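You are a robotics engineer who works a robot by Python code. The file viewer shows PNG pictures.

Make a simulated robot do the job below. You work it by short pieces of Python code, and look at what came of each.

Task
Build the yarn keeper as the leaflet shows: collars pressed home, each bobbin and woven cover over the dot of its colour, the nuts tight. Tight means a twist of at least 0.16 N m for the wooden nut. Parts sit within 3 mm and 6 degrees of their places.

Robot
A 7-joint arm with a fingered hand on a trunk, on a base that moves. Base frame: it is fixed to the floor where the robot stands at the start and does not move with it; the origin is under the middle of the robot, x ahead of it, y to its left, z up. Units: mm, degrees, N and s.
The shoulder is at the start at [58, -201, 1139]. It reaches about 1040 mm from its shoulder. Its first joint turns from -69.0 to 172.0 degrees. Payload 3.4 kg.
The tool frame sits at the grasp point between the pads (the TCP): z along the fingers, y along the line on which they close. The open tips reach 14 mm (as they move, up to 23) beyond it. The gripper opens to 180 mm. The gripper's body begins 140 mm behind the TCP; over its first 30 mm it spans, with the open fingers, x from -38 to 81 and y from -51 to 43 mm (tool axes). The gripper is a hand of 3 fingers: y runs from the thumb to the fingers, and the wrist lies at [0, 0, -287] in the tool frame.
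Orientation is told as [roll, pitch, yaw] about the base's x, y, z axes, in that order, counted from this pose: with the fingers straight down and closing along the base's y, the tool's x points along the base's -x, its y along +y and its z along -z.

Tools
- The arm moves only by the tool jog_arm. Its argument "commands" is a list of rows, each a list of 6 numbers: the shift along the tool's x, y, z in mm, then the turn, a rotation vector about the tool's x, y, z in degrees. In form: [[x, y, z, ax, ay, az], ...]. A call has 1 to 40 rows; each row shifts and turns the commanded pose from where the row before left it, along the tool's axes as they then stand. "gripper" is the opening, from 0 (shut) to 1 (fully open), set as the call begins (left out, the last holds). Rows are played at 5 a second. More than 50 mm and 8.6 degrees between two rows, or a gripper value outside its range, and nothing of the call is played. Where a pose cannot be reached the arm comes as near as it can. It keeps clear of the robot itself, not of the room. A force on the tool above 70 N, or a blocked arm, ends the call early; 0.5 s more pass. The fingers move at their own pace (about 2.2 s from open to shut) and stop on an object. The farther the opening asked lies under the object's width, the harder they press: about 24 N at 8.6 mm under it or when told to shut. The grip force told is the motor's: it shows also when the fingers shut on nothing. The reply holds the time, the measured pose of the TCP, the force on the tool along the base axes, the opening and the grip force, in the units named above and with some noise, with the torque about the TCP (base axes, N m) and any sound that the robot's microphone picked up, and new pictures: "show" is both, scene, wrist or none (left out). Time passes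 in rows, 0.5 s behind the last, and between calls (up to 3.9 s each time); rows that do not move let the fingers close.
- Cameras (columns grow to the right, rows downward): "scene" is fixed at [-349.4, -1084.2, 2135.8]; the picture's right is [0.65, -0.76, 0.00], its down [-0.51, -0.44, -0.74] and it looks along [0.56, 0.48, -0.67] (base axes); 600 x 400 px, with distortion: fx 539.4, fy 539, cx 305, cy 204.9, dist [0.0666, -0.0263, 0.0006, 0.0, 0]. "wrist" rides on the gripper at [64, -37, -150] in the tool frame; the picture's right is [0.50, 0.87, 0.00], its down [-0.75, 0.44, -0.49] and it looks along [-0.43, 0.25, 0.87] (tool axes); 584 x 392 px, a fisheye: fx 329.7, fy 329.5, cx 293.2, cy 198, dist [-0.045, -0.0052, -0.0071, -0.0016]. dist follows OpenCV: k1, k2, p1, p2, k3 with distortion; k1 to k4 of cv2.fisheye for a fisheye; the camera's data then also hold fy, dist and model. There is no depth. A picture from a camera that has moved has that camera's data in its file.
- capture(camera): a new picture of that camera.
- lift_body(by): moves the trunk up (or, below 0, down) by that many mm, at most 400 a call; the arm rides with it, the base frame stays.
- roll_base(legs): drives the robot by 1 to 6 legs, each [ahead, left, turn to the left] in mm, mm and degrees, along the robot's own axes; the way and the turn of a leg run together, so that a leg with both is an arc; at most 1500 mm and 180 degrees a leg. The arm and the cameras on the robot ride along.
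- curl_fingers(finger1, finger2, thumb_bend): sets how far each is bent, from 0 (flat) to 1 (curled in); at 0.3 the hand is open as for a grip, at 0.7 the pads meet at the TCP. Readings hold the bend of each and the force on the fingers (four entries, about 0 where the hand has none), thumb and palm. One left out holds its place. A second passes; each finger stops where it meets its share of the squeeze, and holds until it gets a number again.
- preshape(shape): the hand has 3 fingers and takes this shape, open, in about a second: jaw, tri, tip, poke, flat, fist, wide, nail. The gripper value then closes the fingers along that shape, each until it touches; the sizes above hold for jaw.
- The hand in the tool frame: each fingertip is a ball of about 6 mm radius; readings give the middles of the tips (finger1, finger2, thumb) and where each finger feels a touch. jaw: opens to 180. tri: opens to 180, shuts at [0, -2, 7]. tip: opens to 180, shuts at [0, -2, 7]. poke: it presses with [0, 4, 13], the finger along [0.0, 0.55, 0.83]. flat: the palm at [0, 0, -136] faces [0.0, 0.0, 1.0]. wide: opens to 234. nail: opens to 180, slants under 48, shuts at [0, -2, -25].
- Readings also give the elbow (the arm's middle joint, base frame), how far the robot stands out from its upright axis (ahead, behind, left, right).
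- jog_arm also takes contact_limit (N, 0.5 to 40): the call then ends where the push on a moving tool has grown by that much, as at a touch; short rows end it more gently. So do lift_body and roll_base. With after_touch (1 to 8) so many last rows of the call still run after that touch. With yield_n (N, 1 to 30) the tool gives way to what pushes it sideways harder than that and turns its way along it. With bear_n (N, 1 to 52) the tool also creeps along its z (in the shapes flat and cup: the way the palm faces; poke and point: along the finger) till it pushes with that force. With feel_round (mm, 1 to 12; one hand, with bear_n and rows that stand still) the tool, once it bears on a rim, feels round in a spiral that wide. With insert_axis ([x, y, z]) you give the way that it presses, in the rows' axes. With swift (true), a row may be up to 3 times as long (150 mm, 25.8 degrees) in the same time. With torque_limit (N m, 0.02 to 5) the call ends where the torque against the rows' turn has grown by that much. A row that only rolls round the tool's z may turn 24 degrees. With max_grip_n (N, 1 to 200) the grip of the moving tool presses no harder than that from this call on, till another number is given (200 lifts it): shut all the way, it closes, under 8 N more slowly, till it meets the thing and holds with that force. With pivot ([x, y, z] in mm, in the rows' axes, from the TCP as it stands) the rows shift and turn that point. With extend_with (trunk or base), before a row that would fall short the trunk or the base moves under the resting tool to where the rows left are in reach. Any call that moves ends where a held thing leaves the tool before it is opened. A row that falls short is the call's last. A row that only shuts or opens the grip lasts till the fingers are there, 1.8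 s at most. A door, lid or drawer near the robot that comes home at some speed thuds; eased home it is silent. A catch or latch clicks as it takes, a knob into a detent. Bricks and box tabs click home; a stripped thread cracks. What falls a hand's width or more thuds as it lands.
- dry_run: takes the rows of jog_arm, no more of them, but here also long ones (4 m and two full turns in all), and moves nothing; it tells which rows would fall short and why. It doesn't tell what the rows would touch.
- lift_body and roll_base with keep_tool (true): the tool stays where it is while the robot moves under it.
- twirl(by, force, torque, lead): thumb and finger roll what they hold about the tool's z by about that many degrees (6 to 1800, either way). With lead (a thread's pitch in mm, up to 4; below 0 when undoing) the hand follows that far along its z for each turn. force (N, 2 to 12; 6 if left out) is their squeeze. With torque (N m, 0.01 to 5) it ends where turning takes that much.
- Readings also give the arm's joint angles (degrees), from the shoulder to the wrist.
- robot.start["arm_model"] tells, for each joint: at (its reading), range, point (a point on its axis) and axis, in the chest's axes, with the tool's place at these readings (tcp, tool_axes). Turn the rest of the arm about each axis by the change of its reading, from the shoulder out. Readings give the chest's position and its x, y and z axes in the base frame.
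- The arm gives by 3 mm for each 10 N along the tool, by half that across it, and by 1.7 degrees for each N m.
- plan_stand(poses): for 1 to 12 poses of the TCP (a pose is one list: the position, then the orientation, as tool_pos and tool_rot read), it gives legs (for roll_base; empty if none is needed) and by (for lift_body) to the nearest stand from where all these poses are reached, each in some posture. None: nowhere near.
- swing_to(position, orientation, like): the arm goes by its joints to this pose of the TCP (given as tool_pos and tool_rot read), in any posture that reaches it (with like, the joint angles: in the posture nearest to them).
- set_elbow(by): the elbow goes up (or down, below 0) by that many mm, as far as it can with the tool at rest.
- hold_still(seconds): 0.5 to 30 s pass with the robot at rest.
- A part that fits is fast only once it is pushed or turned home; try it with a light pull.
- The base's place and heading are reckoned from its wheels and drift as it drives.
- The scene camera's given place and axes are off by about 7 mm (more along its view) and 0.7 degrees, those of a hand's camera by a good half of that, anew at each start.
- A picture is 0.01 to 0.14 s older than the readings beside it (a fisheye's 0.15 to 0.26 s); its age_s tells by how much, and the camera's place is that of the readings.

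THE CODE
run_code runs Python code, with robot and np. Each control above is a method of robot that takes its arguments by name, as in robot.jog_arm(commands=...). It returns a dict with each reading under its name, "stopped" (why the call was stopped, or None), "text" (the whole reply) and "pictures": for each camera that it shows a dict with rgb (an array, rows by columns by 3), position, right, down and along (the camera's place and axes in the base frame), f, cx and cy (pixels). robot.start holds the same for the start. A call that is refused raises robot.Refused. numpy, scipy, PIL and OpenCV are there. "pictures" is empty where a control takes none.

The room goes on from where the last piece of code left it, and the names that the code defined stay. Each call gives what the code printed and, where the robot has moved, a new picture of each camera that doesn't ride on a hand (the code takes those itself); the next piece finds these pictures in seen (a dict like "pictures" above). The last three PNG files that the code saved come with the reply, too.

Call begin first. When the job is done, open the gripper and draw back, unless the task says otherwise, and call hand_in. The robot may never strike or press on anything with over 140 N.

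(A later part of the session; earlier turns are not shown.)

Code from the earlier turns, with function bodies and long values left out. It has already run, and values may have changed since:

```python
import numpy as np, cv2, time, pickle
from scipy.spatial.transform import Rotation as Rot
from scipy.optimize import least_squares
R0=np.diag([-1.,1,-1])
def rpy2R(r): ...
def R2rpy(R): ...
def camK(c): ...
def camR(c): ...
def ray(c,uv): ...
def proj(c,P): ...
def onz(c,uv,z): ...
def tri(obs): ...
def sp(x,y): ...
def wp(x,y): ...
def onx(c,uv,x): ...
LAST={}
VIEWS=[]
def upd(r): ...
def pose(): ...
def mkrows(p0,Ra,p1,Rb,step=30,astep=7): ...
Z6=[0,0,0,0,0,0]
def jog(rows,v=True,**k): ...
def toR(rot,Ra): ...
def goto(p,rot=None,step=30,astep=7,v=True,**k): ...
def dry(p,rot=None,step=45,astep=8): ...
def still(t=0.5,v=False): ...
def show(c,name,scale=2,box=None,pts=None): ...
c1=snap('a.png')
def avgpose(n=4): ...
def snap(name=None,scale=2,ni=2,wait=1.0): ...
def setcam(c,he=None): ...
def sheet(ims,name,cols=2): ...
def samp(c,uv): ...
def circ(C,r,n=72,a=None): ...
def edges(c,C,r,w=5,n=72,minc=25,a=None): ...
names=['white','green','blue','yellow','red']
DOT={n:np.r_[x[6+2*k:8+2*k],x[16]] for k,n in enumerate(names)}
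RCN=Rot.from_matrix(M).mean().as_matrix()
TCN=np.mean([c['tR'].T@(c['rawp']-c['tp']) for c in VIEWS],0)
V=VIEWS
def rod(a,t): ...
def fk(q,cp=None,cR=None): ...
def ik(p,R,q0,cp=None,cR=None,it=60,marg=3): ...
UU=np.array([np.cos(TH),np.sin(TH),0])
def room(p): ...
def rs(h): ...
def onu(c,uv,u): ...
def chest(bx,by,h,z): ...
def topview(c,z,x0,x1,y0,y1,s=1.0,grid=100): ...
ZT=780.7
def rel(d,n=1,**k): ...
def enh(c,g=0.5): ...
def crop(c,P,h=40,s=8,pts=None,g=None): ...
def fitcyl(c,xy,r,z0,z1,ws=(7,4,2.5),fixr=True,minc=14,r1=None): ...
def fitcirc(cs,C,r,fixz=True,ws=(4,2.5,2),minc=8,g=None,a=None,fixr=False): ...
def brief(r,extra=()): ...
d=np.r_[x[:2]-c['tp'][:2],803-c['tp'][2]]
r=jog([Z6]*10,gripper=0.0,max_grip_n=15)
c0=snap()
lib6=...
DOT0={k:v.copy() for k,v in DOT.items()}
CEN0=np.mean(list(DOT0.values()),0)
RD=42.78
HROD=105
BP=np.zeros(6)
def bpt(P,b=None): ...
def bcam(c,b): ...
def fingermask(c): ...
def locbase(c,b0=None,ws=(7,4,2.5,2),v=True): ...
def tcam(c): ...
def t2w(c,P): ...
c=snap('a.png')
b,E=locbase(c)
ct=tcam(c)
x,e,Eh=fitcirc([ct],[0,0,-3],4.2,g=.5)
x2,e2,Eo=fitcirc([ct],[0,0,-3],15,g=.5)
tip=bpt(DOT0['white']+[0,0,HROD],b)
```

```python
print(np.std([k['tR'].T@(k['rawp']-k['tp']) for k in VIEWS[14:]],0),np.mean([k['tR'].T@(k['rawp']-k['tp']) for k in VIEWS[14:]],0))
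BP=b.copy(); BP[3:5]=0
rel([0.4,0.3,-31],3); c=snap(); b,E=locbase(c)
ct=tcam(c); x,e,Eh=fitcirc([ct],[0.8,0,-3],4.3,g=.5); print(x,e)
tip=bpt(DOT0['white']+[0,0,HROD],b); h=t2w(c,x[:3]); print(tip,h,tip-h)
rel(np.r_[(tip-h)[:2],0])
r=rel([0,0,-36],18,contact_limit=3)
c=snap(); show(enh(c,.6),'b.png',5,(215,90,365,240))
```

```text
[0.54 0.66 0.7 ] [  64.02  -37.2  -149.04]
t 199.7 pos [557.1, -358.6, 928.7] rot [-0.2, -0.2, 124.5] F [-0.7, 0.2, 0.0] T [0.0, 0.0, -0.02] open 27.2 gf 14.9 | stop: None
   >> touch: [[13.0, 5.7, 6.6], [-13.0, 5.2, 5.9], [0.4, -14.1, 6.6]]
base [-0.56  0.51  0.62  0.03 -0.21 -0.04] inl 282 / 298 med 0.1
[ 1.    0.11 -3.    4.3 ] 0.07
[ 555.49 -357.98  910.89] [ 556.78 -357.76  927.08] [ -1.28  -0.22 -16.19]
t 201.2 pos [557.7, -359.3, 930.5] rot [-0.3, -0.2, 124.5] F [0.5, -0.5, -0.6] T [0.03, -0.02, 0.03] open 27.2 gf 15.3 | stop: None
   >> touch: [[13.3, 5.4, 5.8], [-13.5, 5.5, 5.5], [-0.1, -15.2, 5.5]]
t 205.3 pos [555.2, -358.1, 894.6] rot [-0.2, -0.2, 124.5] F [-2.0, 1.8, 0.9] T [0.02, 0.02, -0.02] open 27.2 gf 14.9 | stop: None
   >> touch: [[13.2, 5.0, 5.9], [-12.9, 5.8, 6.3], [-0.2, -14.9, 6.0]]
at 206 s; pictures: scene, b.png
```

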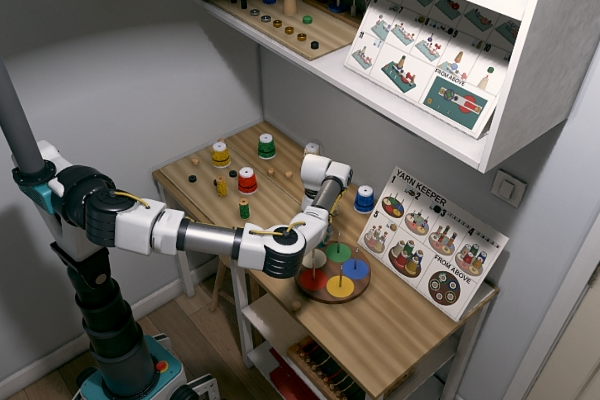

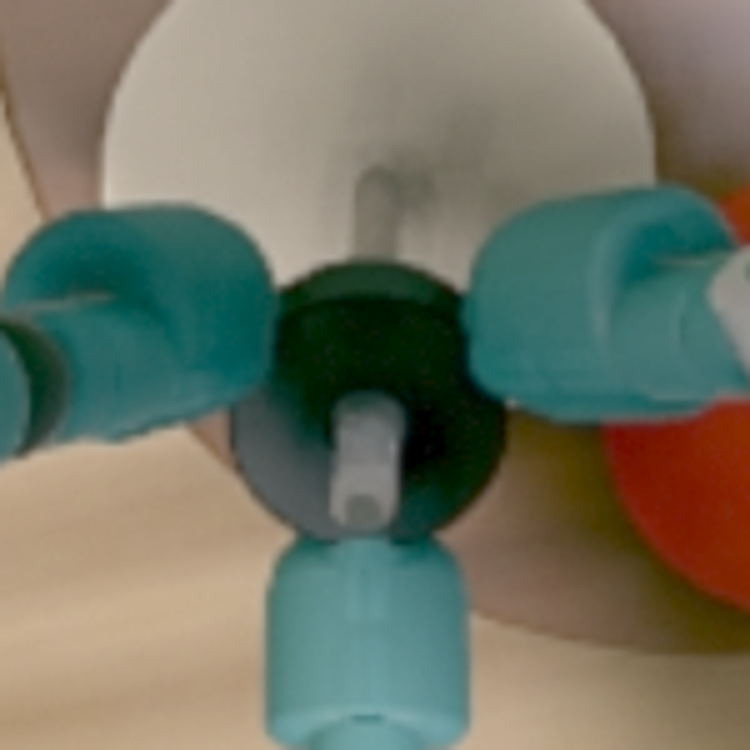

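```python
rel([-0.3,0.3,0],v=False)
for i in range(4):
    r=rel([0,0,-15],5,contact_limit=6)
    if r['stopped']: break
still(v=True); print(LAST['mean force'])
if not r['stopped']:
    for i in range(10):
        r=rel([0,0,-2],2,contact_limit=6,v=False); still(); print(LAST['tool_pos'],LAST['mean force'],r['stopped'],[l for l in r['text'].split('\n') if 'sound' in l or 'click' in l])
        if r['stopped'] or LAST['mean force'][2]>6: break
c=snap('a.png')
```

```text
t 208.1 pos [556.1, -358.9, 878.5] rot [-0.2, -0.2, 124.5] F [-1.6, 1.3, 0.7] T [0.0, 0.01, 0.0] open 27.4 gf 15.0 | stop: None
   >> touch: [[13.7, 4.9, 6.0], [-13.0, 4.8, 6.4], [0.2, -14.6, 5.9]]
t 209.7 pos [555.0, -359.7, 863.0] rot [-0.2, -0.2, 124.5] F [-0.8, -0.3, 0.4] T [0.01, 0.04, 0.0] open 27.4 gf 15.1 | stop: None
   >> touch: [[13.3, 5.2, 5.4], [-12.6, 4.8, 6.4], [1.1, -15.0, 5.1]]
t 211.1 pos [554.9, -359.7, 848.9] rot [-0.2, -0.2, 124.5] F [-1.1, 0.6, 0.1] T [-0.02, -0.03, -0.02] open 27.3 gf 14.6 | stop: None
   >> touch: [[13.2, 4.5, 6.9], [-12.4, 5.5, 5.9], [0.0, -14.6, 5.7]]
t 212.6 pos [555.2, -358.8, 832.7] rot [-0.2, -0.2, 124.5] F [-1.7, 0.2, 1.0] T [0.03, -0.02, -0.01] open 27.3 gf 14.6 | stop: None
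   >> touch: [[13.4, 5.4, 5.5], [-13.1, 4.9, 5.8], [-0.3, -15.4, 6.1]]
t 213.1 pos [555.2, -358.9, 832.4] rot [-0.2, -0.2, 124.5] F [-2.5, 0.2, 0.4] T [0.02, -0.01, -0.01] open 27.3 gf 15.1 | stop: None
   >> touch: [[12.6, 4.9, 6.4], [-12.9, 4.9, 5.9], [-0.3, -15.3, 5.8]]
[-2.01, 0.5, 0.24]
[554.7, -359.1, 830.8] [-1.73, 0.13, 0.58] None []
[555.7, -358.5, 829.9] [-2.15, 0.38, 0.78] None []
[555.7, -358.9, 826.3] [-1.01, 0.56, -0.03] None []
[555.6, -358.7, 825.2] [-1.41, 0.24, 0.43] None []
[556.2, -358.7, 823.2] [-1.08, 0.37, 0.04] None []
[555.3, -359.8, 820.4] [-1.19, 0.62, 0.2] None []
[555.9, -358.9, 818.4] [-1.87, 0.68, 0.62] None []
[554.7, -359.0, 818.1] [-2.03, 0.22, 2.08] None []
[554.3, -358.8, 818.0] [-2.78, -0.15, 5.29] None []
[554.4, -358.8, 817.7] [-3.05, -0.67, 8.94] None []
at 227 s; pictures: scene, a.png
```

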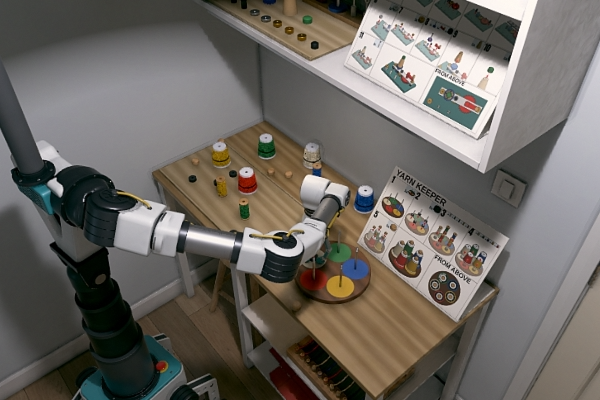

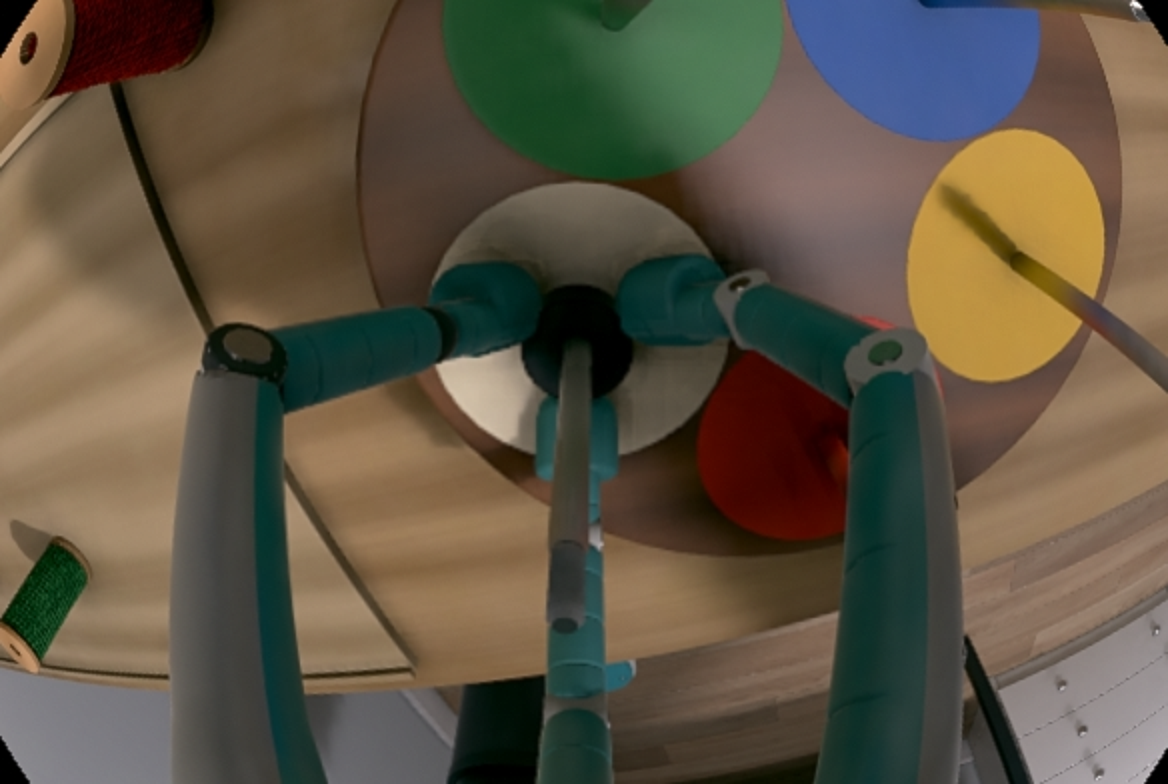

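```python
def status(tag=''):
    c=snap(); b,E=locbase(c,v=False); ct=tcam(c); x,e,Eo=fitcirc([ct],[0.8,0,-3],15,g=.5,fixr=True)
    print(tag,'TCP over dot',round(t2w(c,[0,0,0])[2]-bpt(CEN0,b)[2],2),'b',b,'collar in tool',x[:2],'F',LAST['mean force'],LAST['opening'],LAST['fingertips'])
    return c
status()
jog([Z6]*3,gripper=0,max_grip_n=24,v=False)
for i in range(5):
    r=rel([0,0,-2],2,v=False); print([l for l in r['text'].split('\n') if not l.split(':')[0] in r]); c=status()
    if LAST['mean force'][2]>24: break
show(enh(c,.6),'b.png',5,(215,90,365,240))
```

```text
TCP over dot 12.15 b [-1.71 -1.04  0.38 -0.1  -0.22  0.01] collar in tool [1.73 0.06] F [-3.03, -1.12, 9.21] 26.8 [[14.3, 7.7, 6.4], [-16.3, 6.7, 5.2], [-0.7, -18.3, 6.0]]
[]
 TCP over dot 11.66 b [-1.01  0.84  1.29 -0.1  -0.19 -0.09] collar in tool [1.94 0.35] F [-3.56, -1.34, 12.73] 27.7 [[14.3, 7.7, 6.4], [-15.0, 7.2, 6.5], [-0.7, -18.3, 6.0]]
[]
 TCP over dot 11.51 b [-0.91  0.85  1.21 -0.11 -0.17 -0.12] collar in tool [1.89 0.49] F [-4.37, -1.67, 16.72] 27.8 [[14.3, 7.7, 6.4], [-15.0, 7.2, 6.5], [-0.7, -18.3, 6.0]]
[]
 TCP over dot 11.37 b [-1.67 -0.56  0.16 -0.04 -0.22 -0.09] collar in tool [2.13 1.81] F [-3.63, -0.83, 20.44] 28.8 [[13.7, 10.4, 6.4], [-14.9, 9.3, 5.6], [0.1, -17.5, 5.6]]
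[]
 TCP over dot 11.25 b [-1.65 -0.56  0.19 -0.04 -0.23 -0.1 ] collar in tool [2.32 2.08] F [-4.45, -0.61, 22.41] 28.6 [[13.7, 10.4, 6.4], [-14.9, 9.3, 5.6], [0.3, -15.8, 4.9]]
[]
 TCP over dot 11.05 b [-1.75 -0.51  0.19 -0.02 -0.21 -0.1 ] collar in tool [2.31 2.15] F [-3.72, -1.43, 25.91] 29.1 [[14.0, 9.7, 5.1], [-15.6, 8.7, 4.2], [0.3, -15.8, 4.9]]
at 237 s; pictures: scene, b.png
```

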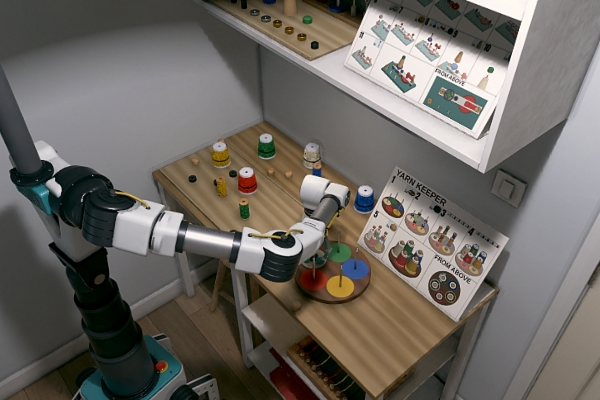

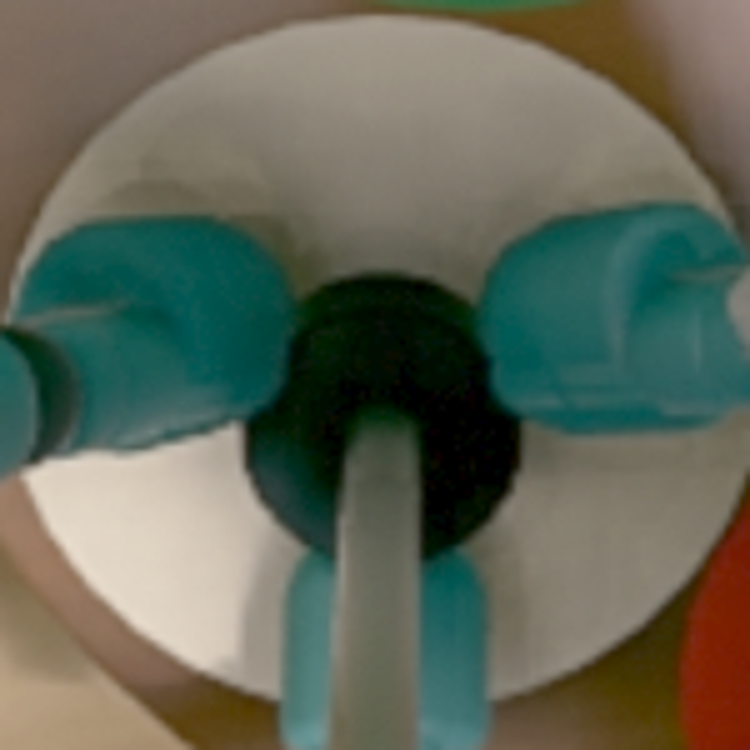

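```python
print(LAST['touch'],LAST['finger forces'])
for i in range(14):
    r=rel([0,0,2 if LAST['mean force'][2]>6 else 0.7],1,v=False); still(1); print(LAST['tool_pos'],LAST['mean force'],LAST['touch'])
    if LAST['mean force'][2]<-2.2 or LAST['tool_pos'][2]>821.5: break
c=status()
```

```text
[[13.4, 7.7, 7.4], [-13.3, 8.1, 6.9], [0.9, -13.1, 5.1]] [32.4, 32.6, 0.1, 0.0, 24.0, 0.0]
[556.1, -356.9, 815.9] [-3.39, -0.06, 22.27] [[13.2, 7.8, 7.3], [-13.8, 7.9, 6.4], [-0.1, -14.2, 4.7]]
[556.0, -356.9, 816.0] [-2.7, -0.1, 18.39] [[13.4, 7.6, 7.0], [-13.3, 8.1, 7.3], [-0.1, -13.9, 4.6]]
[555.9, -356.7, 816.1] [-1.95, -1.54, 14.75] [[13.1, 7.5, 5.2], [-13.6, 7.4, 5.5], [0.1, -13.8, 5.7]]
[556.0, -356.8, 816.2] [-2.11, -0.33, 11.04] [[12.1, 7.4, 5.3], [-12.9, 7.3, 5.3], [-0.1, -13.6, 4.7]]
[555.9, -356.9, 816.3] [-1.23, 0.35, 7.21] [[13.0, 7.8, 5.4], [-12.4, 6.5, 6.3], [0.5, -13.4, 4.6]]
[555.8, -357.1, 816.6] [-0.37, 0.3, 3.56] [[11.1, 8.0, 5.5], [-12.5, 7.7, 6.0], [0.0, -13.7, 5.3]]
[555.8, -357.1, 816.6] [-0.44, 0.63, 3.54] [[12.6, 8.2, 5.7], [-13.1, 7.6, 6.2], [0.1, -13.7, 5.2]]
[555.6, -357.3, 816.8] [0.53, 1.29, 1.73] [[12.3, 7.0, 6.1], [-13.6, 7.0, 5.8], [0.6, -14.3, 6.1]]
[555.5, -357.3, 816.8] [1.06, 2.26, 1.46] [[11.8, 6.6, 5.5], [-12.6, 7.0, 6.1], [0.2, -13.6, 5.7]]
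[555.8, -359.3, 818.0] [1.36, 3.15, -0.62] [[12.0, 6.7, 6.1], [-13.1, 7.4, 5.9], [0.3, -13.7, 5.5]]
[555.7, -359.3, 818.0] [1.43, 2.83, -0.51] [[12.3, 7.2, 6.3], [-13.2, 7.0, 5.7], [0.8, -14.3, 6.9]]
[555.6, -359.1, 817.7] [0.0, 1.95, -2.79] [[12.0, 7.1, 5.7], [-13.6, 7.4, 5.8], [-0.1, -14.2, 6.5]]
 TCP over dot 12.42 b [-0.97 -0.09  0.37  0.01 -0.24  0.11] collar in tool [1.77 0.95] F [-1.35, 1.22, -3.5] 28.6 [[14.5, 8.5, 5.8], [-14.5, 8.8, 5.7], [0.2, -17.5, 6.2]]
at 255 s; pictures: scene
```

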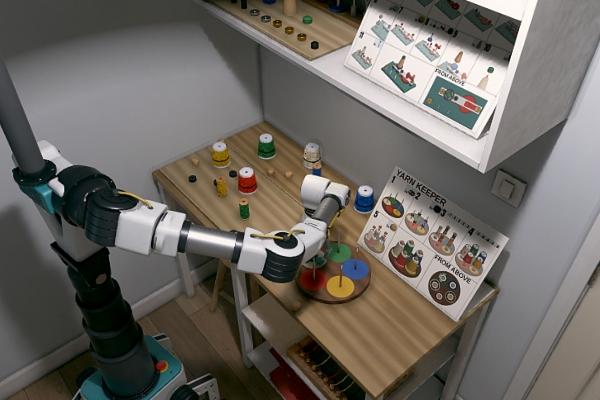

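```python
rel([0,0,-1.5],v=False)
jog([Z6]*5,gripper=0.26)
rel([0,0,20],2); c=snap(); b,E=locbase(c); cb=bcam(c,b)
x,e,E=fitcyl(cb,DOT0['white'],15,CEN0[2],CEN0[2]+11,fixr=False); print(x,e,DOT0['white'])
ca=c
d=bpt(DOT0['white'],b)-t2w(c,[0.8,0,0]); print(d)
rel(np.r_[d[:2],0],v=False)
jog([Z6]*5,gripper=0.06)
r=rel([0,0,-20],14,contact_limit=3); still(); print(LAST['tool_pos'],LAST['mean force'],LAST.get('touch'))
def hz():
    c=snap(); b,E=locbase(c,v=False); print('TCP over dot',round(t2w(c,[0,0,0])[2]-bpt(CEN0,b)[2],2),'F',LAST['mean force'],LAST['opening'],LAST.get('touch')); return c
hz()
for i in range(4):
    r=rel([0,0,-4],3,v=False); c=hz()
    if LAST['mean force'][2]>28 or r['stopped']: break
sheet([show(enh(k,.6),None,5,(215,90,365,240)) for k in (ca,c)],'b.png')
```

```text
t 257.3 pos [556.9, -358.9, 818.2] rot [0.0, 0.0, 124.5] F [0.1, -0.5, 3.1] T [-0.05, 0.05, 0.04] open 48.9 gf 0.1 | stop: None
   >> touch: [[26.4, 15.5, 14.1], [-27.7, 15.6, 14.2], -]
t 258.3 pos [555.1, -359.6, 837.3] rot [-0.1, -0.1, 124.5] F [-0.3, 0.4, -0.5] T [0.01, 0.01, -0.01] open 46.8 gf 0.1 | stop: None
base [-1.92 -0.22  0.5  -0.12 -0.26  0.02] inl 261 / 274 med 0.11
[ 556.22 -358.35   14.89] 0.06 [ 556.4  -358.43  805.24]
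[  0.22  -0.16 -31.52]
t 261.4 pos [555.1, -359.3, 837.3] rot [0.0, -0.1, 124.5] F [0.5, -0.9, -0.6] T [0.01, 0.0, 0.01] open 9.5 gf 0.0 | stop: None
t 263.5 pos [556.2, -359.4, 829.0] rot [-0.1, -0.1, 124.5] F [-0.4, 0.0, 1.2] T [0.01, 0.02, -0.02] open 10.0 gf 0.1 | stop: stopped in row 8: the force on the tool changed by as much as was asked; the commanded pose now lies on the row's line, as far along as the tool got
   >> touch: [[10.0, 5.0, 15.1], -, [-0.2, -13.0, 14.9]]
[556.0, -359.3, 829.0] [-0.33, -0.15, 1.15] [[10.3, 4.7, 14.4], None, None]
TCP over dot 25.31 F [-0.07, -0.72, 1.25] 10.3 [[9.2, 5.8, 15.1], None, [-0.6, -13.0, 15.0]]
TCP over dot 24.16 F [-1.21, -0.15, 6.24] 10.0 [[6.0, 3.0, 11.9], [-6.4, 2.4, 10.8], [-0.5, -10.0, 13.1]]
TCP over dot 23.92 F [-1.24, 0.11, 12.62] 10.5 [[7.4, 4.1, 12.2], [-6.0, 3.9, 11.7], [-0.1, -9.5, 12.9]]
TCP over dot 23.81 F [-2.39, -0.85, 20.44] 10.6 [[6.7, 4.4, 12.0], [-6.3, 4.5, 11.6], [-0.1, -10.0, 13.6]]
TCP over dot 22.97 F [-2.41, -1.37, 25.6] 12.2 [[4.8, 4.5, 9.4], [-4.7, 4.3, 10.6], [0.1, -5.8, 10.1]]
at 273 s; pictures: scene, b.png
```

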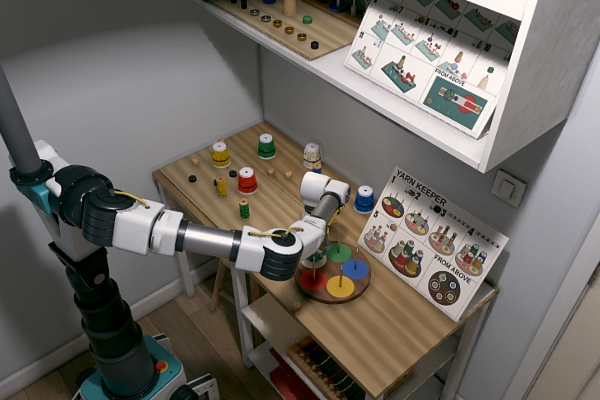

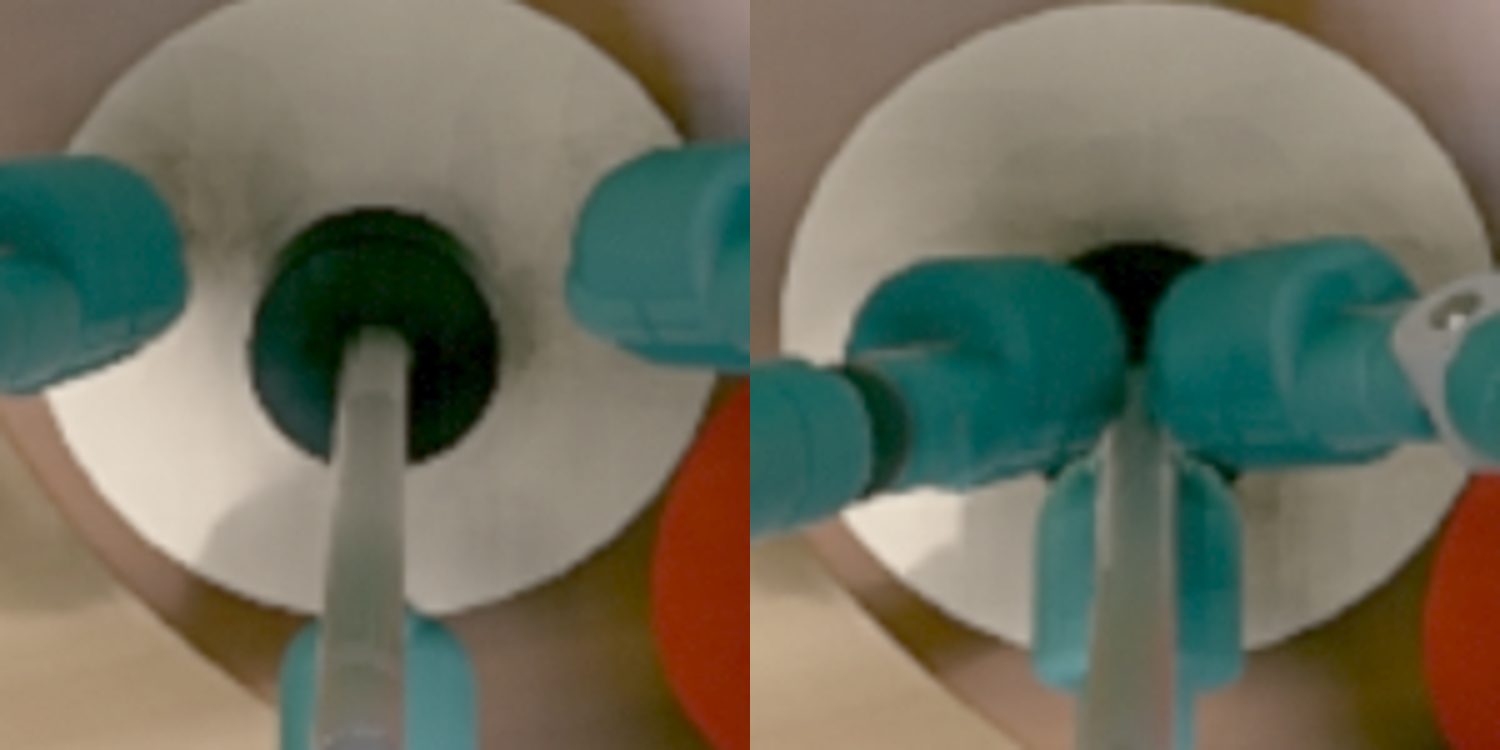

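```python
rel([0,0,22],4,v=False)
jog([Z6]*4,gripper=0.27,v=False)
rel([0,0,12],1); 
def seat(n,c=None):
    c=c or snap(); b,E=locbase(c,v=False); cb=bcam(c,b)
    x,e,E=fitcyl(cb,DOT0[n],15,CEN0[2],CEN0[2]+11.5,fixr=False)
    d=DOT0[n]-cb['position']; hd=np.linalg.norm(d[:2]); off=(x[:2]-DOT0[n][:2])@d[:2]/hd
    print(n,'seat: offset',x[:2]-DOT0[n][:2],'r',round(x[2],2),'err',e,'-> raised by about',round(off*(-d[2])/hd,2),'base',b); return c,E
seat('white')
rel([0,0,120],5)
goto([480,-80,950],[0,0,60]); 
goto([468,-72,850],[0,0,60]); c=snap('a.png'); print(LAST['elbow'])
```

```text
t 277.0 pos [556.6, -359.2, 849.2] rot [-0.1, -0.2, 124.5] F [-0.3, -0.6, 0.4] T [0.02, 0.03, -0.01] open 47.1 gf 0.0 | stop: None
white seat: offset [-0.04  0.02] r 14.78 err 0.06 -> raised by about 0.13 base [-0.81  0.39  1.19 -0.09 -0.22 -0.04]
t 279.6 pos [555.1, -358.0, 969.2] rot [-0.1, -0.2, 124.5] F [-0.1, 0.2, -0.5] T [-0.01, 0.03, -0.03] open 47.3 gf 0.0 | stop: None
t 282.2 pos [479.0, -80.6, 949.4] rot [-0.2, 0.3, 60.4] F [-0.5, -0.6, 0.3] T [-0.02, -0.06, 0.0] open 47.3 gf 0.1 | stop: None ('joint angles', [77.2, 36.8, -79.4, 100.9, -100.8, 94.6, 92.4])
t 283.5 pos [467.5, -71.6, 851.3] rot [0.3, -0.3, 60.0] F [0.3, -0.1, 0.4] T [-0.02, -0.01, -0.02] open 47.3 gf 0.0 | stop: None ('joint angles', [69.0, 35.7, -83.1, 98.6, -108.3, 86.5, 92.6])
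[331.7, -399.5, 1172.0]
at 285 s; pictures: scene, a.png
```

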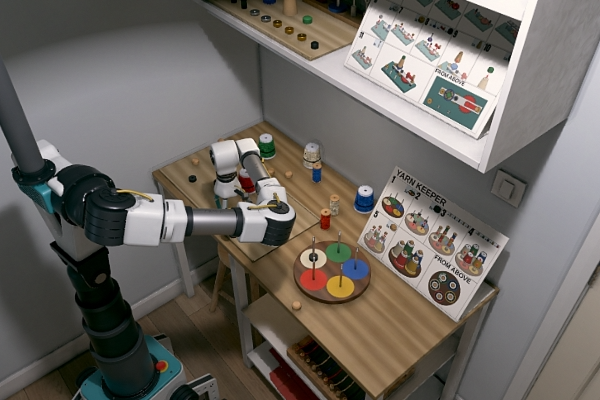

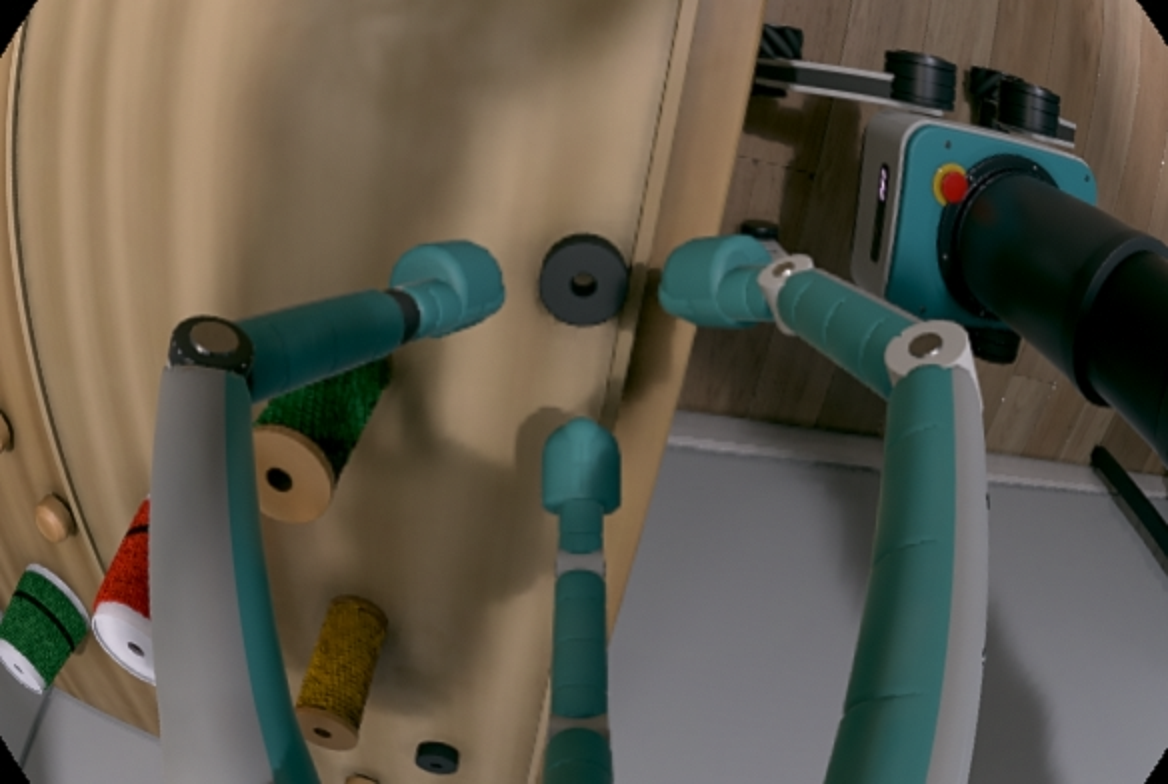

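```python
def thumbpt(c,uv,x=7):
    ct=tcam(c); d=ray(ct,uv); p=ct['position']; return p+d*(-x-p[0])/d[0]
for k,us in [(c,[(210,338),(400,305),(190,600),(225,780)]),(V[0],[(147,327),(232,228),(160,600)]),(V[-12],[(247,343),(440,325)])]:
    print(k['open'],[thumbpt(k,wp(*u)) for u in us])
x,e,E=fitcyl(c,[468,-72],15,ZT+4,ZT+15.5,fixr=False); print(x,e)
c1=c
goto([468,-72,850],[0,0,81]); c=snap()
for z in (ZT+2,ZT+4,ZT+6): print(z,fitcyl(c,x,15,z,z+11.5,fixr=False)[:2],fitcyl(c1,x,15,z,z+11.5,fixr=False)[:2])
topview(enh(c,.7),ZT+6,x[0]-50,x[0]+50,x[1]-50,x[1]+50,0.125,10).save('a.png')
```

```text
47.3 [array([ -7.  , -66.27,  76.81]), array([ -7.  , -43.95,  37.78]), array([ -7.  , -46.63, 118.76]), array([ -7.  , -36.6 , 135.57])]
Traceback (most recent call last):
  File "code38", line 5, in <module>
    print(k['open'],[thumbpt(k,wp(*u)) for u in us])
          ~^^^^^^^^
KeyError: 'open'
at 285 s; pictures: none, as the robot has not moved
```

```python
V[0]['tR']=V[0]['rawR']@RCN.T
print([thumbpt(V[0],wp(*u)) for u in [(147,327),(232,228),(160,600)]])
x,e,E=fitcyl(c,[468,-72],15,ZT+4,ZT+15.5,fixr=False); print(x,e)
c1=c
goto([468,-72,850],[0,0,81]); c=snap()
for z in (ZT+2,ZT+4,ZT+6): print(z,fitcyl(c,x,15,z,z+11.5,fixr=False)[:2],fitcyl(c1,x,15,z,z+11.5,fixr=False)[:2])
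topview(enh(c,.7),ZT+6,x[0]-50,x[0]+50,x[1]-50,x[1]+50,0.125,10).save('a.png')
```

```text
[array([ -7.  , -75.47,  82.16]), array([ -7.  , -83.01,  41.06]), array([ -7.  , -49.42, 120.7 ])]
[468.88 -71.03  15.31] 0.1
t 286.0 pos [468.9, -71.1, 848.8] rot [-0.3, 0.2, 80.5] F [0.3, -0.1, -0.2] T [0.02, 0.01, 0.03] open 47.3 gf 0.2 | stop: None ('joint angles', [70.3, 35.5, -85.1, 98.7, -108.2, 85.7, 72.7])
782.7 (array([466.87, -71.14,  15.27]), 0.14) (array([468.9 , -70.31,  15.47]), 0.11)
784.7 (array([467.1 , -71.81,  15.12]), 0.14) (array([468.88, -71.03,  15.31]), 0.1)
786.7 (array([467.33, -72.47,  14.96]), 0.13) (array([468.86, -71.74,  15.16]), 0.1)
at 287 s; pictures: scene, a.png
```

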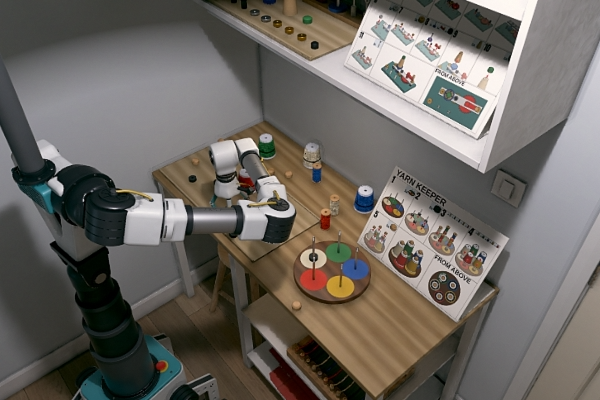

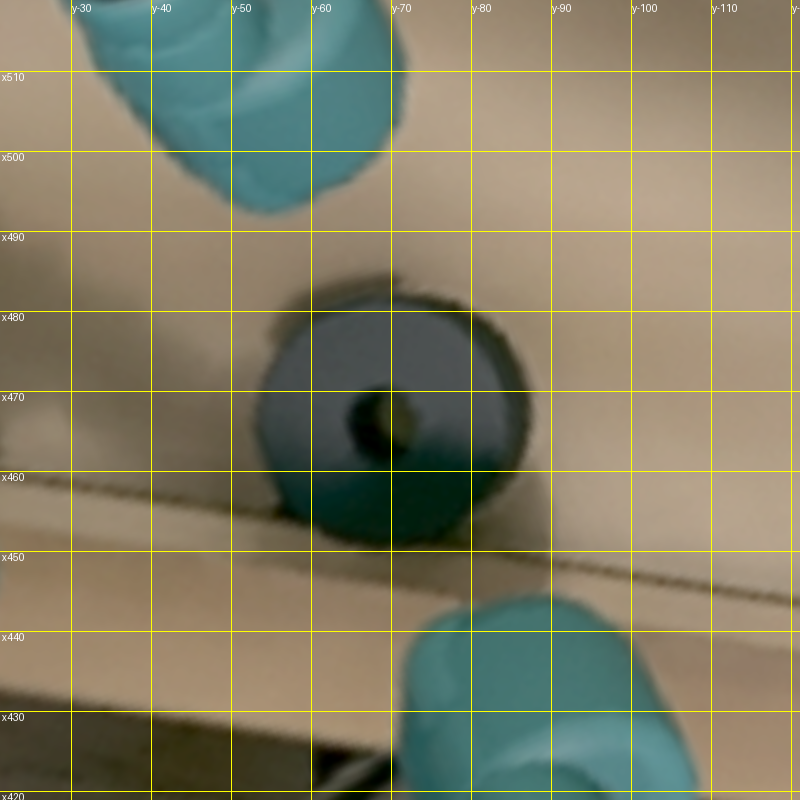

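```python
ZTR=786.5
def track(c,xy,z0,r=15,h=11.5,v=True):
    x,e,E=fitcyl(c,xy,r,z0,z0+h); d=x[:2]-t2w(c,[0.5,0,0])[:2]
    if v: print('part',x[:2],'err',e,'n',len(E),'off',d)
    return x[:2],d,E
xy,d,E=track(c,[467.3,-72],ZTR)
rel(np.r_[d,-30],3,gripper=0.21,v=False); c=snap(); xy,d,E=track(c,xy,ZTR)
rel(np.r_[d+[1,0],0],v=False)
r=rel([0,0,-24],16,contact_limit=2.5); c=snap(); xy,d,E=track(c,xy,ZTR); print(c['tp'],LAST.get('touch'))
show(enh(c,.6),'a.png',5,(215,90,365,240),E)
```

```text
part [467.31 -72.4 ] err 0.13 n 56 off [-1.92  0.18]
part [467.46 -71.01] err 0.27 n 55 off [-0.49  1.07]
t 292.3 pos [468.1, -70.6, 807.5] rot [-0.2, 0.2, 80.5] F [0.9, 0.2, 0.2] T [-0.02, 0.03, 0.04] open 37.1 gf 0.1 | stop: stopped in row 11: the force on the tool changed by as much as was asked; the commanded pose now lies on the row's line, as far along as the tool got
   >> touch: [[19.8, 14.7, 14.2], -, -]
part [467.41 -70.  ] err 0.16 n 56 off [-1.13 -0.17]
[468.2 -70.6 807.5] [[21.2, 16.5, 14.9], None, None]
at 293 s; pictures: scene, a.png
```

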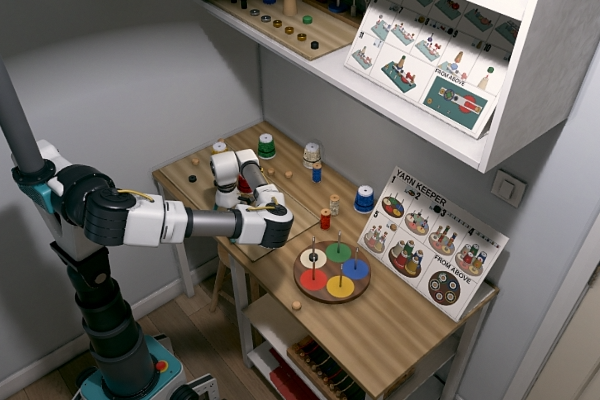

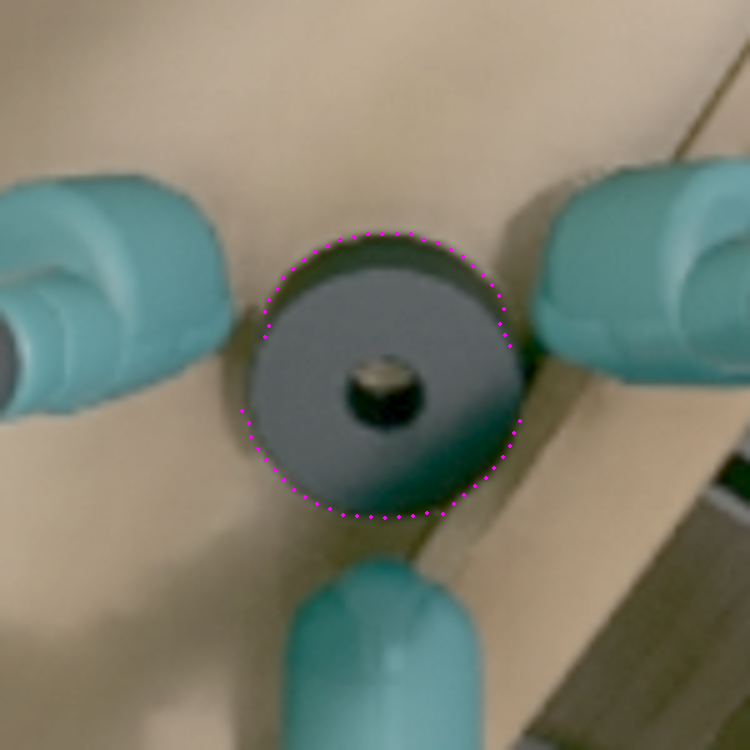

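```python
rel([0,0,0.7],v=False)
jog([Z6]*8,gripper=0,max_grip_n=6)
rel(14*UU,7)
jog([Z6]*4,gripper=0.23,v=False)
c=snap(); ZTR=788.5; xy,d,E=track(c,xy+14*UU[:2],ZTR); rel(np.r_[d,0],v=False)
r=rel([0,0,-10],10,contact_limit=2.5); c=snap(); xy,d,E=track(c,xy,ZTR); print(c['tp'],t2w(c,[0,0,0]),LAST.get('touch'))
print(fitcyl(c,xy,15,ZTR,ZTR+11.5,fixr=False)[:2])
show(enh(c,.6),'a.png',5,(215,90,365,240),E)
```

```text
t 295.7 pos [467.0, -70.3, 809.0] rot [-0.3, 0.2, 80.5] F [1.4, 0.6, 1.6] T [-0.03, -0.02, -0.04] open 24.4 gf 4.2 | stop: None
   >> touch: [[13.9, 9.7, 9.1], [-10.1, 5.5, 9.7], [1.9, -15.4, 8.4]]
t 297.6 pos [481.9, -72.6, 809.1] rot [-0.2, 0.2, 80.5] F [-0.3, 0.1, 1.9] T [-0.01, 0.01, -0.03] open 25.6 gf 5.0 | stop: None
   >> touch: [[13.9, 9.6, 8.8], [-10.4, 6.7, 9.7], [0.6, -16.2, 9.2]]
part [480.32 -74.64] err 0.11 n 56 off [-1.58 -1.42]
t 303.3 pos [480.3, -74.5, 802.6] rot [-0.2, 0.2, 80.5] F [0.4, -0.2, 1.5] T [-0.01, 0.02, 0.05] open 41.1 gf 0.1 | stop: stopped in row 10: the force on the tool changed by as much as was asked; the commanded pose now lies on the row's line, as far along as the tool got
   >> touch: [[23.6, 13.9, 14.3], [-22.7, 13.6, 13.9], -]
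part [479.34 -74.76] err 0.1 n 56 off [-0.32 -0.54]
[480.5 -74.8 802.6] [479.58 -74.72 803.13] [[23.4, 15.3, 15.0], [-23.6, 13.7, 14.4], None]
(array([479.33, -74.77,  14.97]), 0.09)
at 304 s; pictures: scene, a.png
```

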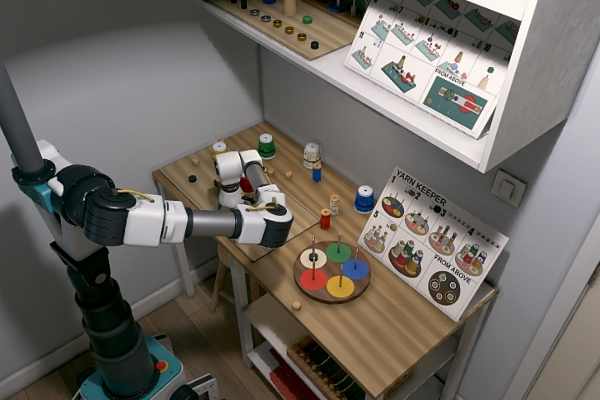

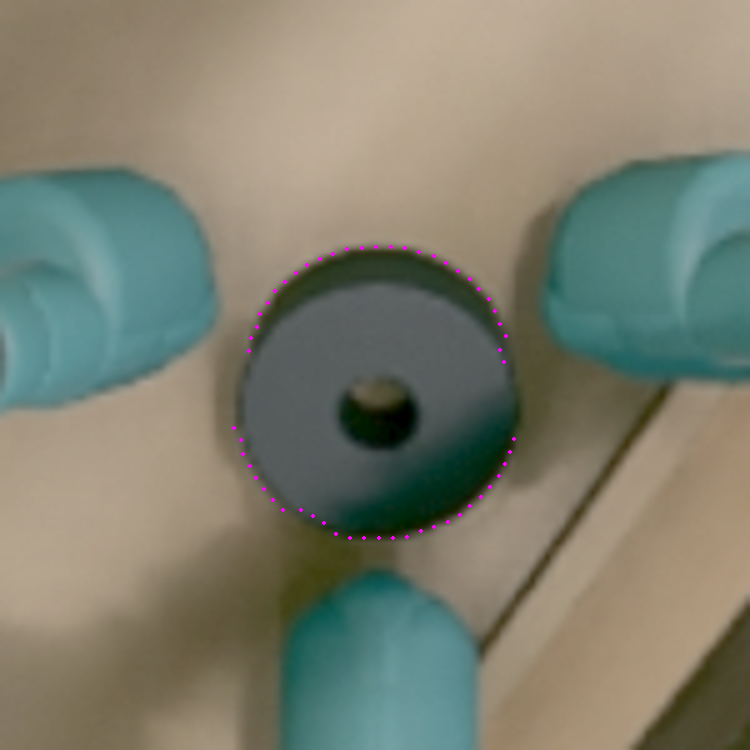

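```python
lib7=r'''
YAW={'white':124.5,'green':52.5,'blue':100.4,'yellow':28.6,'red':76.4}
_brief2=brief
def brief(r,extra=()):
    r=dict(r); r['text']='\n'.join(l for l in r['text'].split('\n') if not l.startswith(('touch',)))
    _brief2(r,extra)
def level(yaw=None):
    """square the tool up, from the camera's finer reading"""
    c=snap(wait=.5,ni=1); R=c['tR']; y=R2rpy(R)[2] if yaw is None else yaw
    rv=np.degrees(Rot.from_matrix(R.T@rpy2R([0,0,y])).as_rotvec()); jog([np.r_[0,0,0,rv]],v=False)
def held_collar(c,zt=-4):
    ct=tcam(c); x,e,Eh=fitcirc([ct],[0.8,0,zt],4.3,g=.5,ws=(5,3,2),fixr=True); x2,e2,Eo=fitcirc([ct],x[:3],15,g=.5)
    print('  held: hole',x[:2],e,'rim',x2[[0,1,3]],e2); return x[:3],np.vstack([Eh[0],Eo[0]])
def align(n,held,tol=0.35,it=3):
    global BP
    for i in range(it):
        c=snap(); b,E=locbase(c,v=(i==0)); h,Eh=held(c)
        tip=bpt(DOT0[n]+[0,0,HROD],b); hw=t2w(c,h); d=tip-hw
        print('  rod tip - part',d,'TCP over tip',round(t2w(c,[0,0,0])[2]-tip[2],1))
        BP=b.copy(); BP[3:5]=0
        if np.linalg.norm(d[:2])<tol or np.linalg.norm(d[:2])>12: break
        rel(np.r_[d[:2],0],v=False)
    return c,b,np.vstack([E,Eh,proj(c,tip)]),t2w(c,[0,0,0])[2]-tip[2],np.linalg.norm(d[:2])
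def mf(t=0.6):
    still(t); return np.array(LAST['mean force'])
def slide(dz,lim=5,seg=20,step=3):
    """down along the rod, giving way to side forces between the segments"""
    n=int(np.ceil(dz/seg))
    for i in range(n):
        r=rel([0,0,-dz/n],int(np.ceil(dz/n/step)),contact_limit=lim,v=False); F=mf()
        print('   slide',LAST['tool_pos'],F,'STOP' if r['stopped'] else '')
        if r['stopped']: return False
        if np.linalg.norm(F[:2])>1.0: rel(np.r_[np.clip(F[:2]*0.25,-.8,.8),0],v=False)
    return True
'''
open('lib7.py','w').write(lib7); exec(lib7)
rel(np.r_[d,1.6],v=False)
jog([Z6]*9,gripper=0,max_grip_n=16); print(LAST['touch'])
rel([0,0,30],5,v=False); rel([0,0,130],5)
goto(bpt(DOT0['green'])+[0,0,155],[0,0,YAW['green']])
level(); goto(bpt(DOT0['green'])+[0,0,128],None)
c,b,E,h,err=align('green',held_collar)
show(enh(c,.6),'a.png',4,(160,40,420,260),E)
```

```text
t 308.2 pos [479.2, -74.2, 803.1] rot [-0.2, 0.2, 80.5] F [0.7, -0.2, 0.0] T [-0.04, -0.01, 0.01] open 26.0 gf 12.0 | stop: None
[[13.0, 7.6, 6.9], [-11.4, 7.4, 6.6], [0.3, -14.0, 4.9]]
t 311.4 pos [478.4, -75.0, 963.3] rot [-0.2, 0.2, 80.5] F [1.0, -0.1, -0.6] T [-0.03, 0.01, -0.01] open 26.1 gf 16.3 | stop: None
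t 314.6 pos [632.8, -402.8, 959.0] rot [0.1, 0.1, 53.0] F [0.4, -0.2, -0.2] T [0.06, -0.03, 0.0] open 26.4 gf 15.7 | stop: None ('joint angles', [79.3, 52.0, -75.1, 61.7, -99.3, 91.7, 45.6])
t 316.4 pos [627.9, -405.0, 933.8] rot [0.0, -0.3, 53.1] F [0.1, 0.2, 0.6] T [0.02, -0.01, 0.02] open 25.1 gf 16.1 | stop: None ('joint angles', [76.8, 52.7, -75.1, 62.4, -99.3, 88.8, 45.6])
base [-0.93 -0.54  0.97 -0.54 -0.09  0.06] inl 280 / 299 med 0.1
  held: hole [0.62 2.47] 0.13 rim [ 0.78  2.5  14.83] 0.13
  rod tip - part [  3.42   1.61 -19.07] TCP over tip 23.1
  held: hole [0.75 2.51] 0.08 rim [ 0.91  2.53 14.78] 0.18
  rod tip - part [  0.08  -0.11 -18.99] TCP over tip 23.0
at 319 s; pictures: scene, a.png
```

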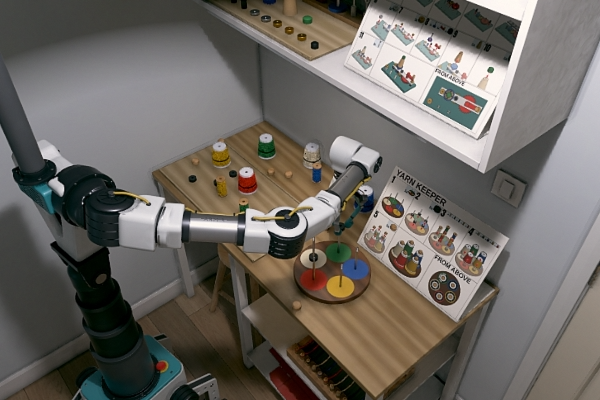

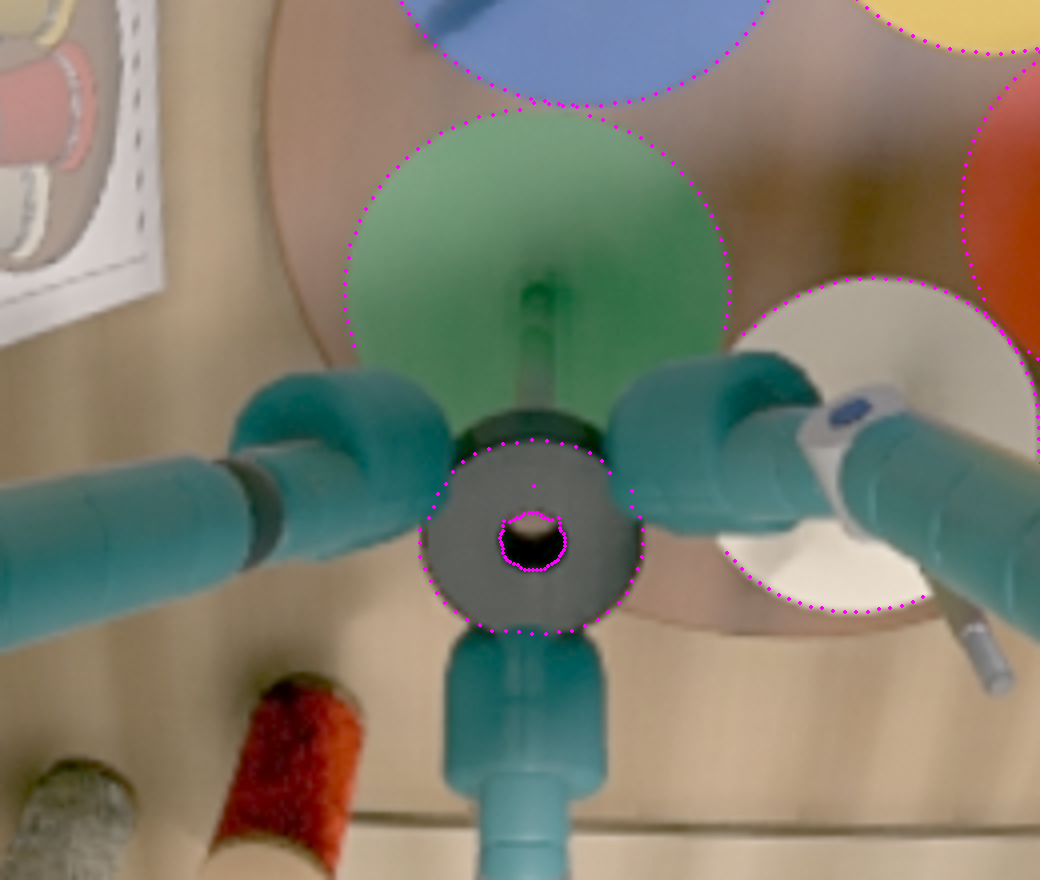

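```python
lib8=r'''
def over(n):
    c=snap(); b,E=locbase(c,v=False); return t2w(c,[0,0,0])[2]-bpt(DOT0[n],b)[2],c
def press_home(n,F=24):
    jog([Z6]*2,gripper=0,max_grip_n=24,v=False)
    r=rel([0,0,-14],10,contact_limit=4,v=False); print('  first resistance',round(over(n)[0],2),LAST['mean force'],r['stopped'] is not None)
    for i in range(8):
        r=rel([0,0,-3],2,v=False); h,c=over(n); print('  press',round(h,2),LAST['mean force'],[l for l in r['text'].split('\n') if l.split(':')[0] not in r and not l.startswith('joints')])
        if LAST['mean force'][2]>F: break
    print('  touch',LAST.get('touch'))
    for i in range(16):
        f=LAST['mean force'][2]
        rel([0,0,max(1.0,(f-1)*0.42)],2,v=False); F_=mf(1); print('  back',LAST['tool_pos'],F_)
        if F_[2]<-2.3 or LAST['tool_pos'][2]>c['tp'][2]+6: break
    print('  after pull',round(over(n)[0],2),LAST['mean force'])
    rel([0,0,-1.2],v=False)
    jog([Z6]*5,gripper=0.26,v=False); rel([0,0,30],3,v=False)
    return seat(n)
'''
open('lib8.py','w').write(lib8); exec(lib8)
r=rel([0,0,-36],18,contact_limit=3); print(mf())
if not r['stopped'] and slide(70):
    c,E=press_home('green'); show(enh(c,.6),'a.png',5,(215,90,365,240),E)
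```

```text
t 323.6 pos [631.9, -406.0, 898.5] rot [0.0, -0.4, 53.0] F [0.0, 1.1, 0.4] T [0.05, 0.07, 0.0] open 26.3 gf 16.0 | stop: None
[-0.88  1.11  0.24]
   slide [632.1, -403.8, 881.8] [0.19 2.38 0.83] 
   slide [631.8, -403.8, 862.7] [ 0.33  0.05 -0.22] 
   slide [631.9, -403.0, 845.8] [ 0.23 -0.07 -0.41] 
   slide [632.4, -403.0, 828.8] [-0.04 -0.05 -0.66] 
  first resistance 12.72 [-0.51, -0.75, 2.06] True
  press 12.44 [-0.34, -1.59, 5.6] []
  press 11.96 [-2.05, -1.68, 10.57] []
  press 11.5 [-1.97, -2.46, 15.92] []
  press 11.18 [-1.54, -1.89, 19.82] []
  press 10.96 [-2.27, -2.08, 24.92] []
  touch [[15.2, 9.8, 6.8], [-11.1, 7.6, 6.4], [0.9, -12.4, 4.8]]
  back [632.1, -403.4, 818.1] [-0.42 -1.66  7.41]
  back [632.0, -403.4, 818.4] [ 1.23 -0.81  3.49]
  back [633.1, -402.8, 817.9] [1.38 0.95 1.97]
  back [633.0, -402.8, 817.9] [2.71 0.56 1.53]
  back [633.0, -402.8, 818.1] [ 3.1   1.13 -0.23]
  back [632.7, -403.1, 818.2] [ 3.4   0.93 -1.35]
  back [632.6, -404.2, 818.1] [ 1.07  0.21 -4.46]
  after pull 12.79 [0.19, -0.58, -5.13]
green seat: offset [-0.18 -0.21] r 14.67 err 0.16 -> raised by about -0.62 base [-1.1   1.35  1.02 -0.5  -0.09 -0.41]
at 368 s; pictures: scene, a.png
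```

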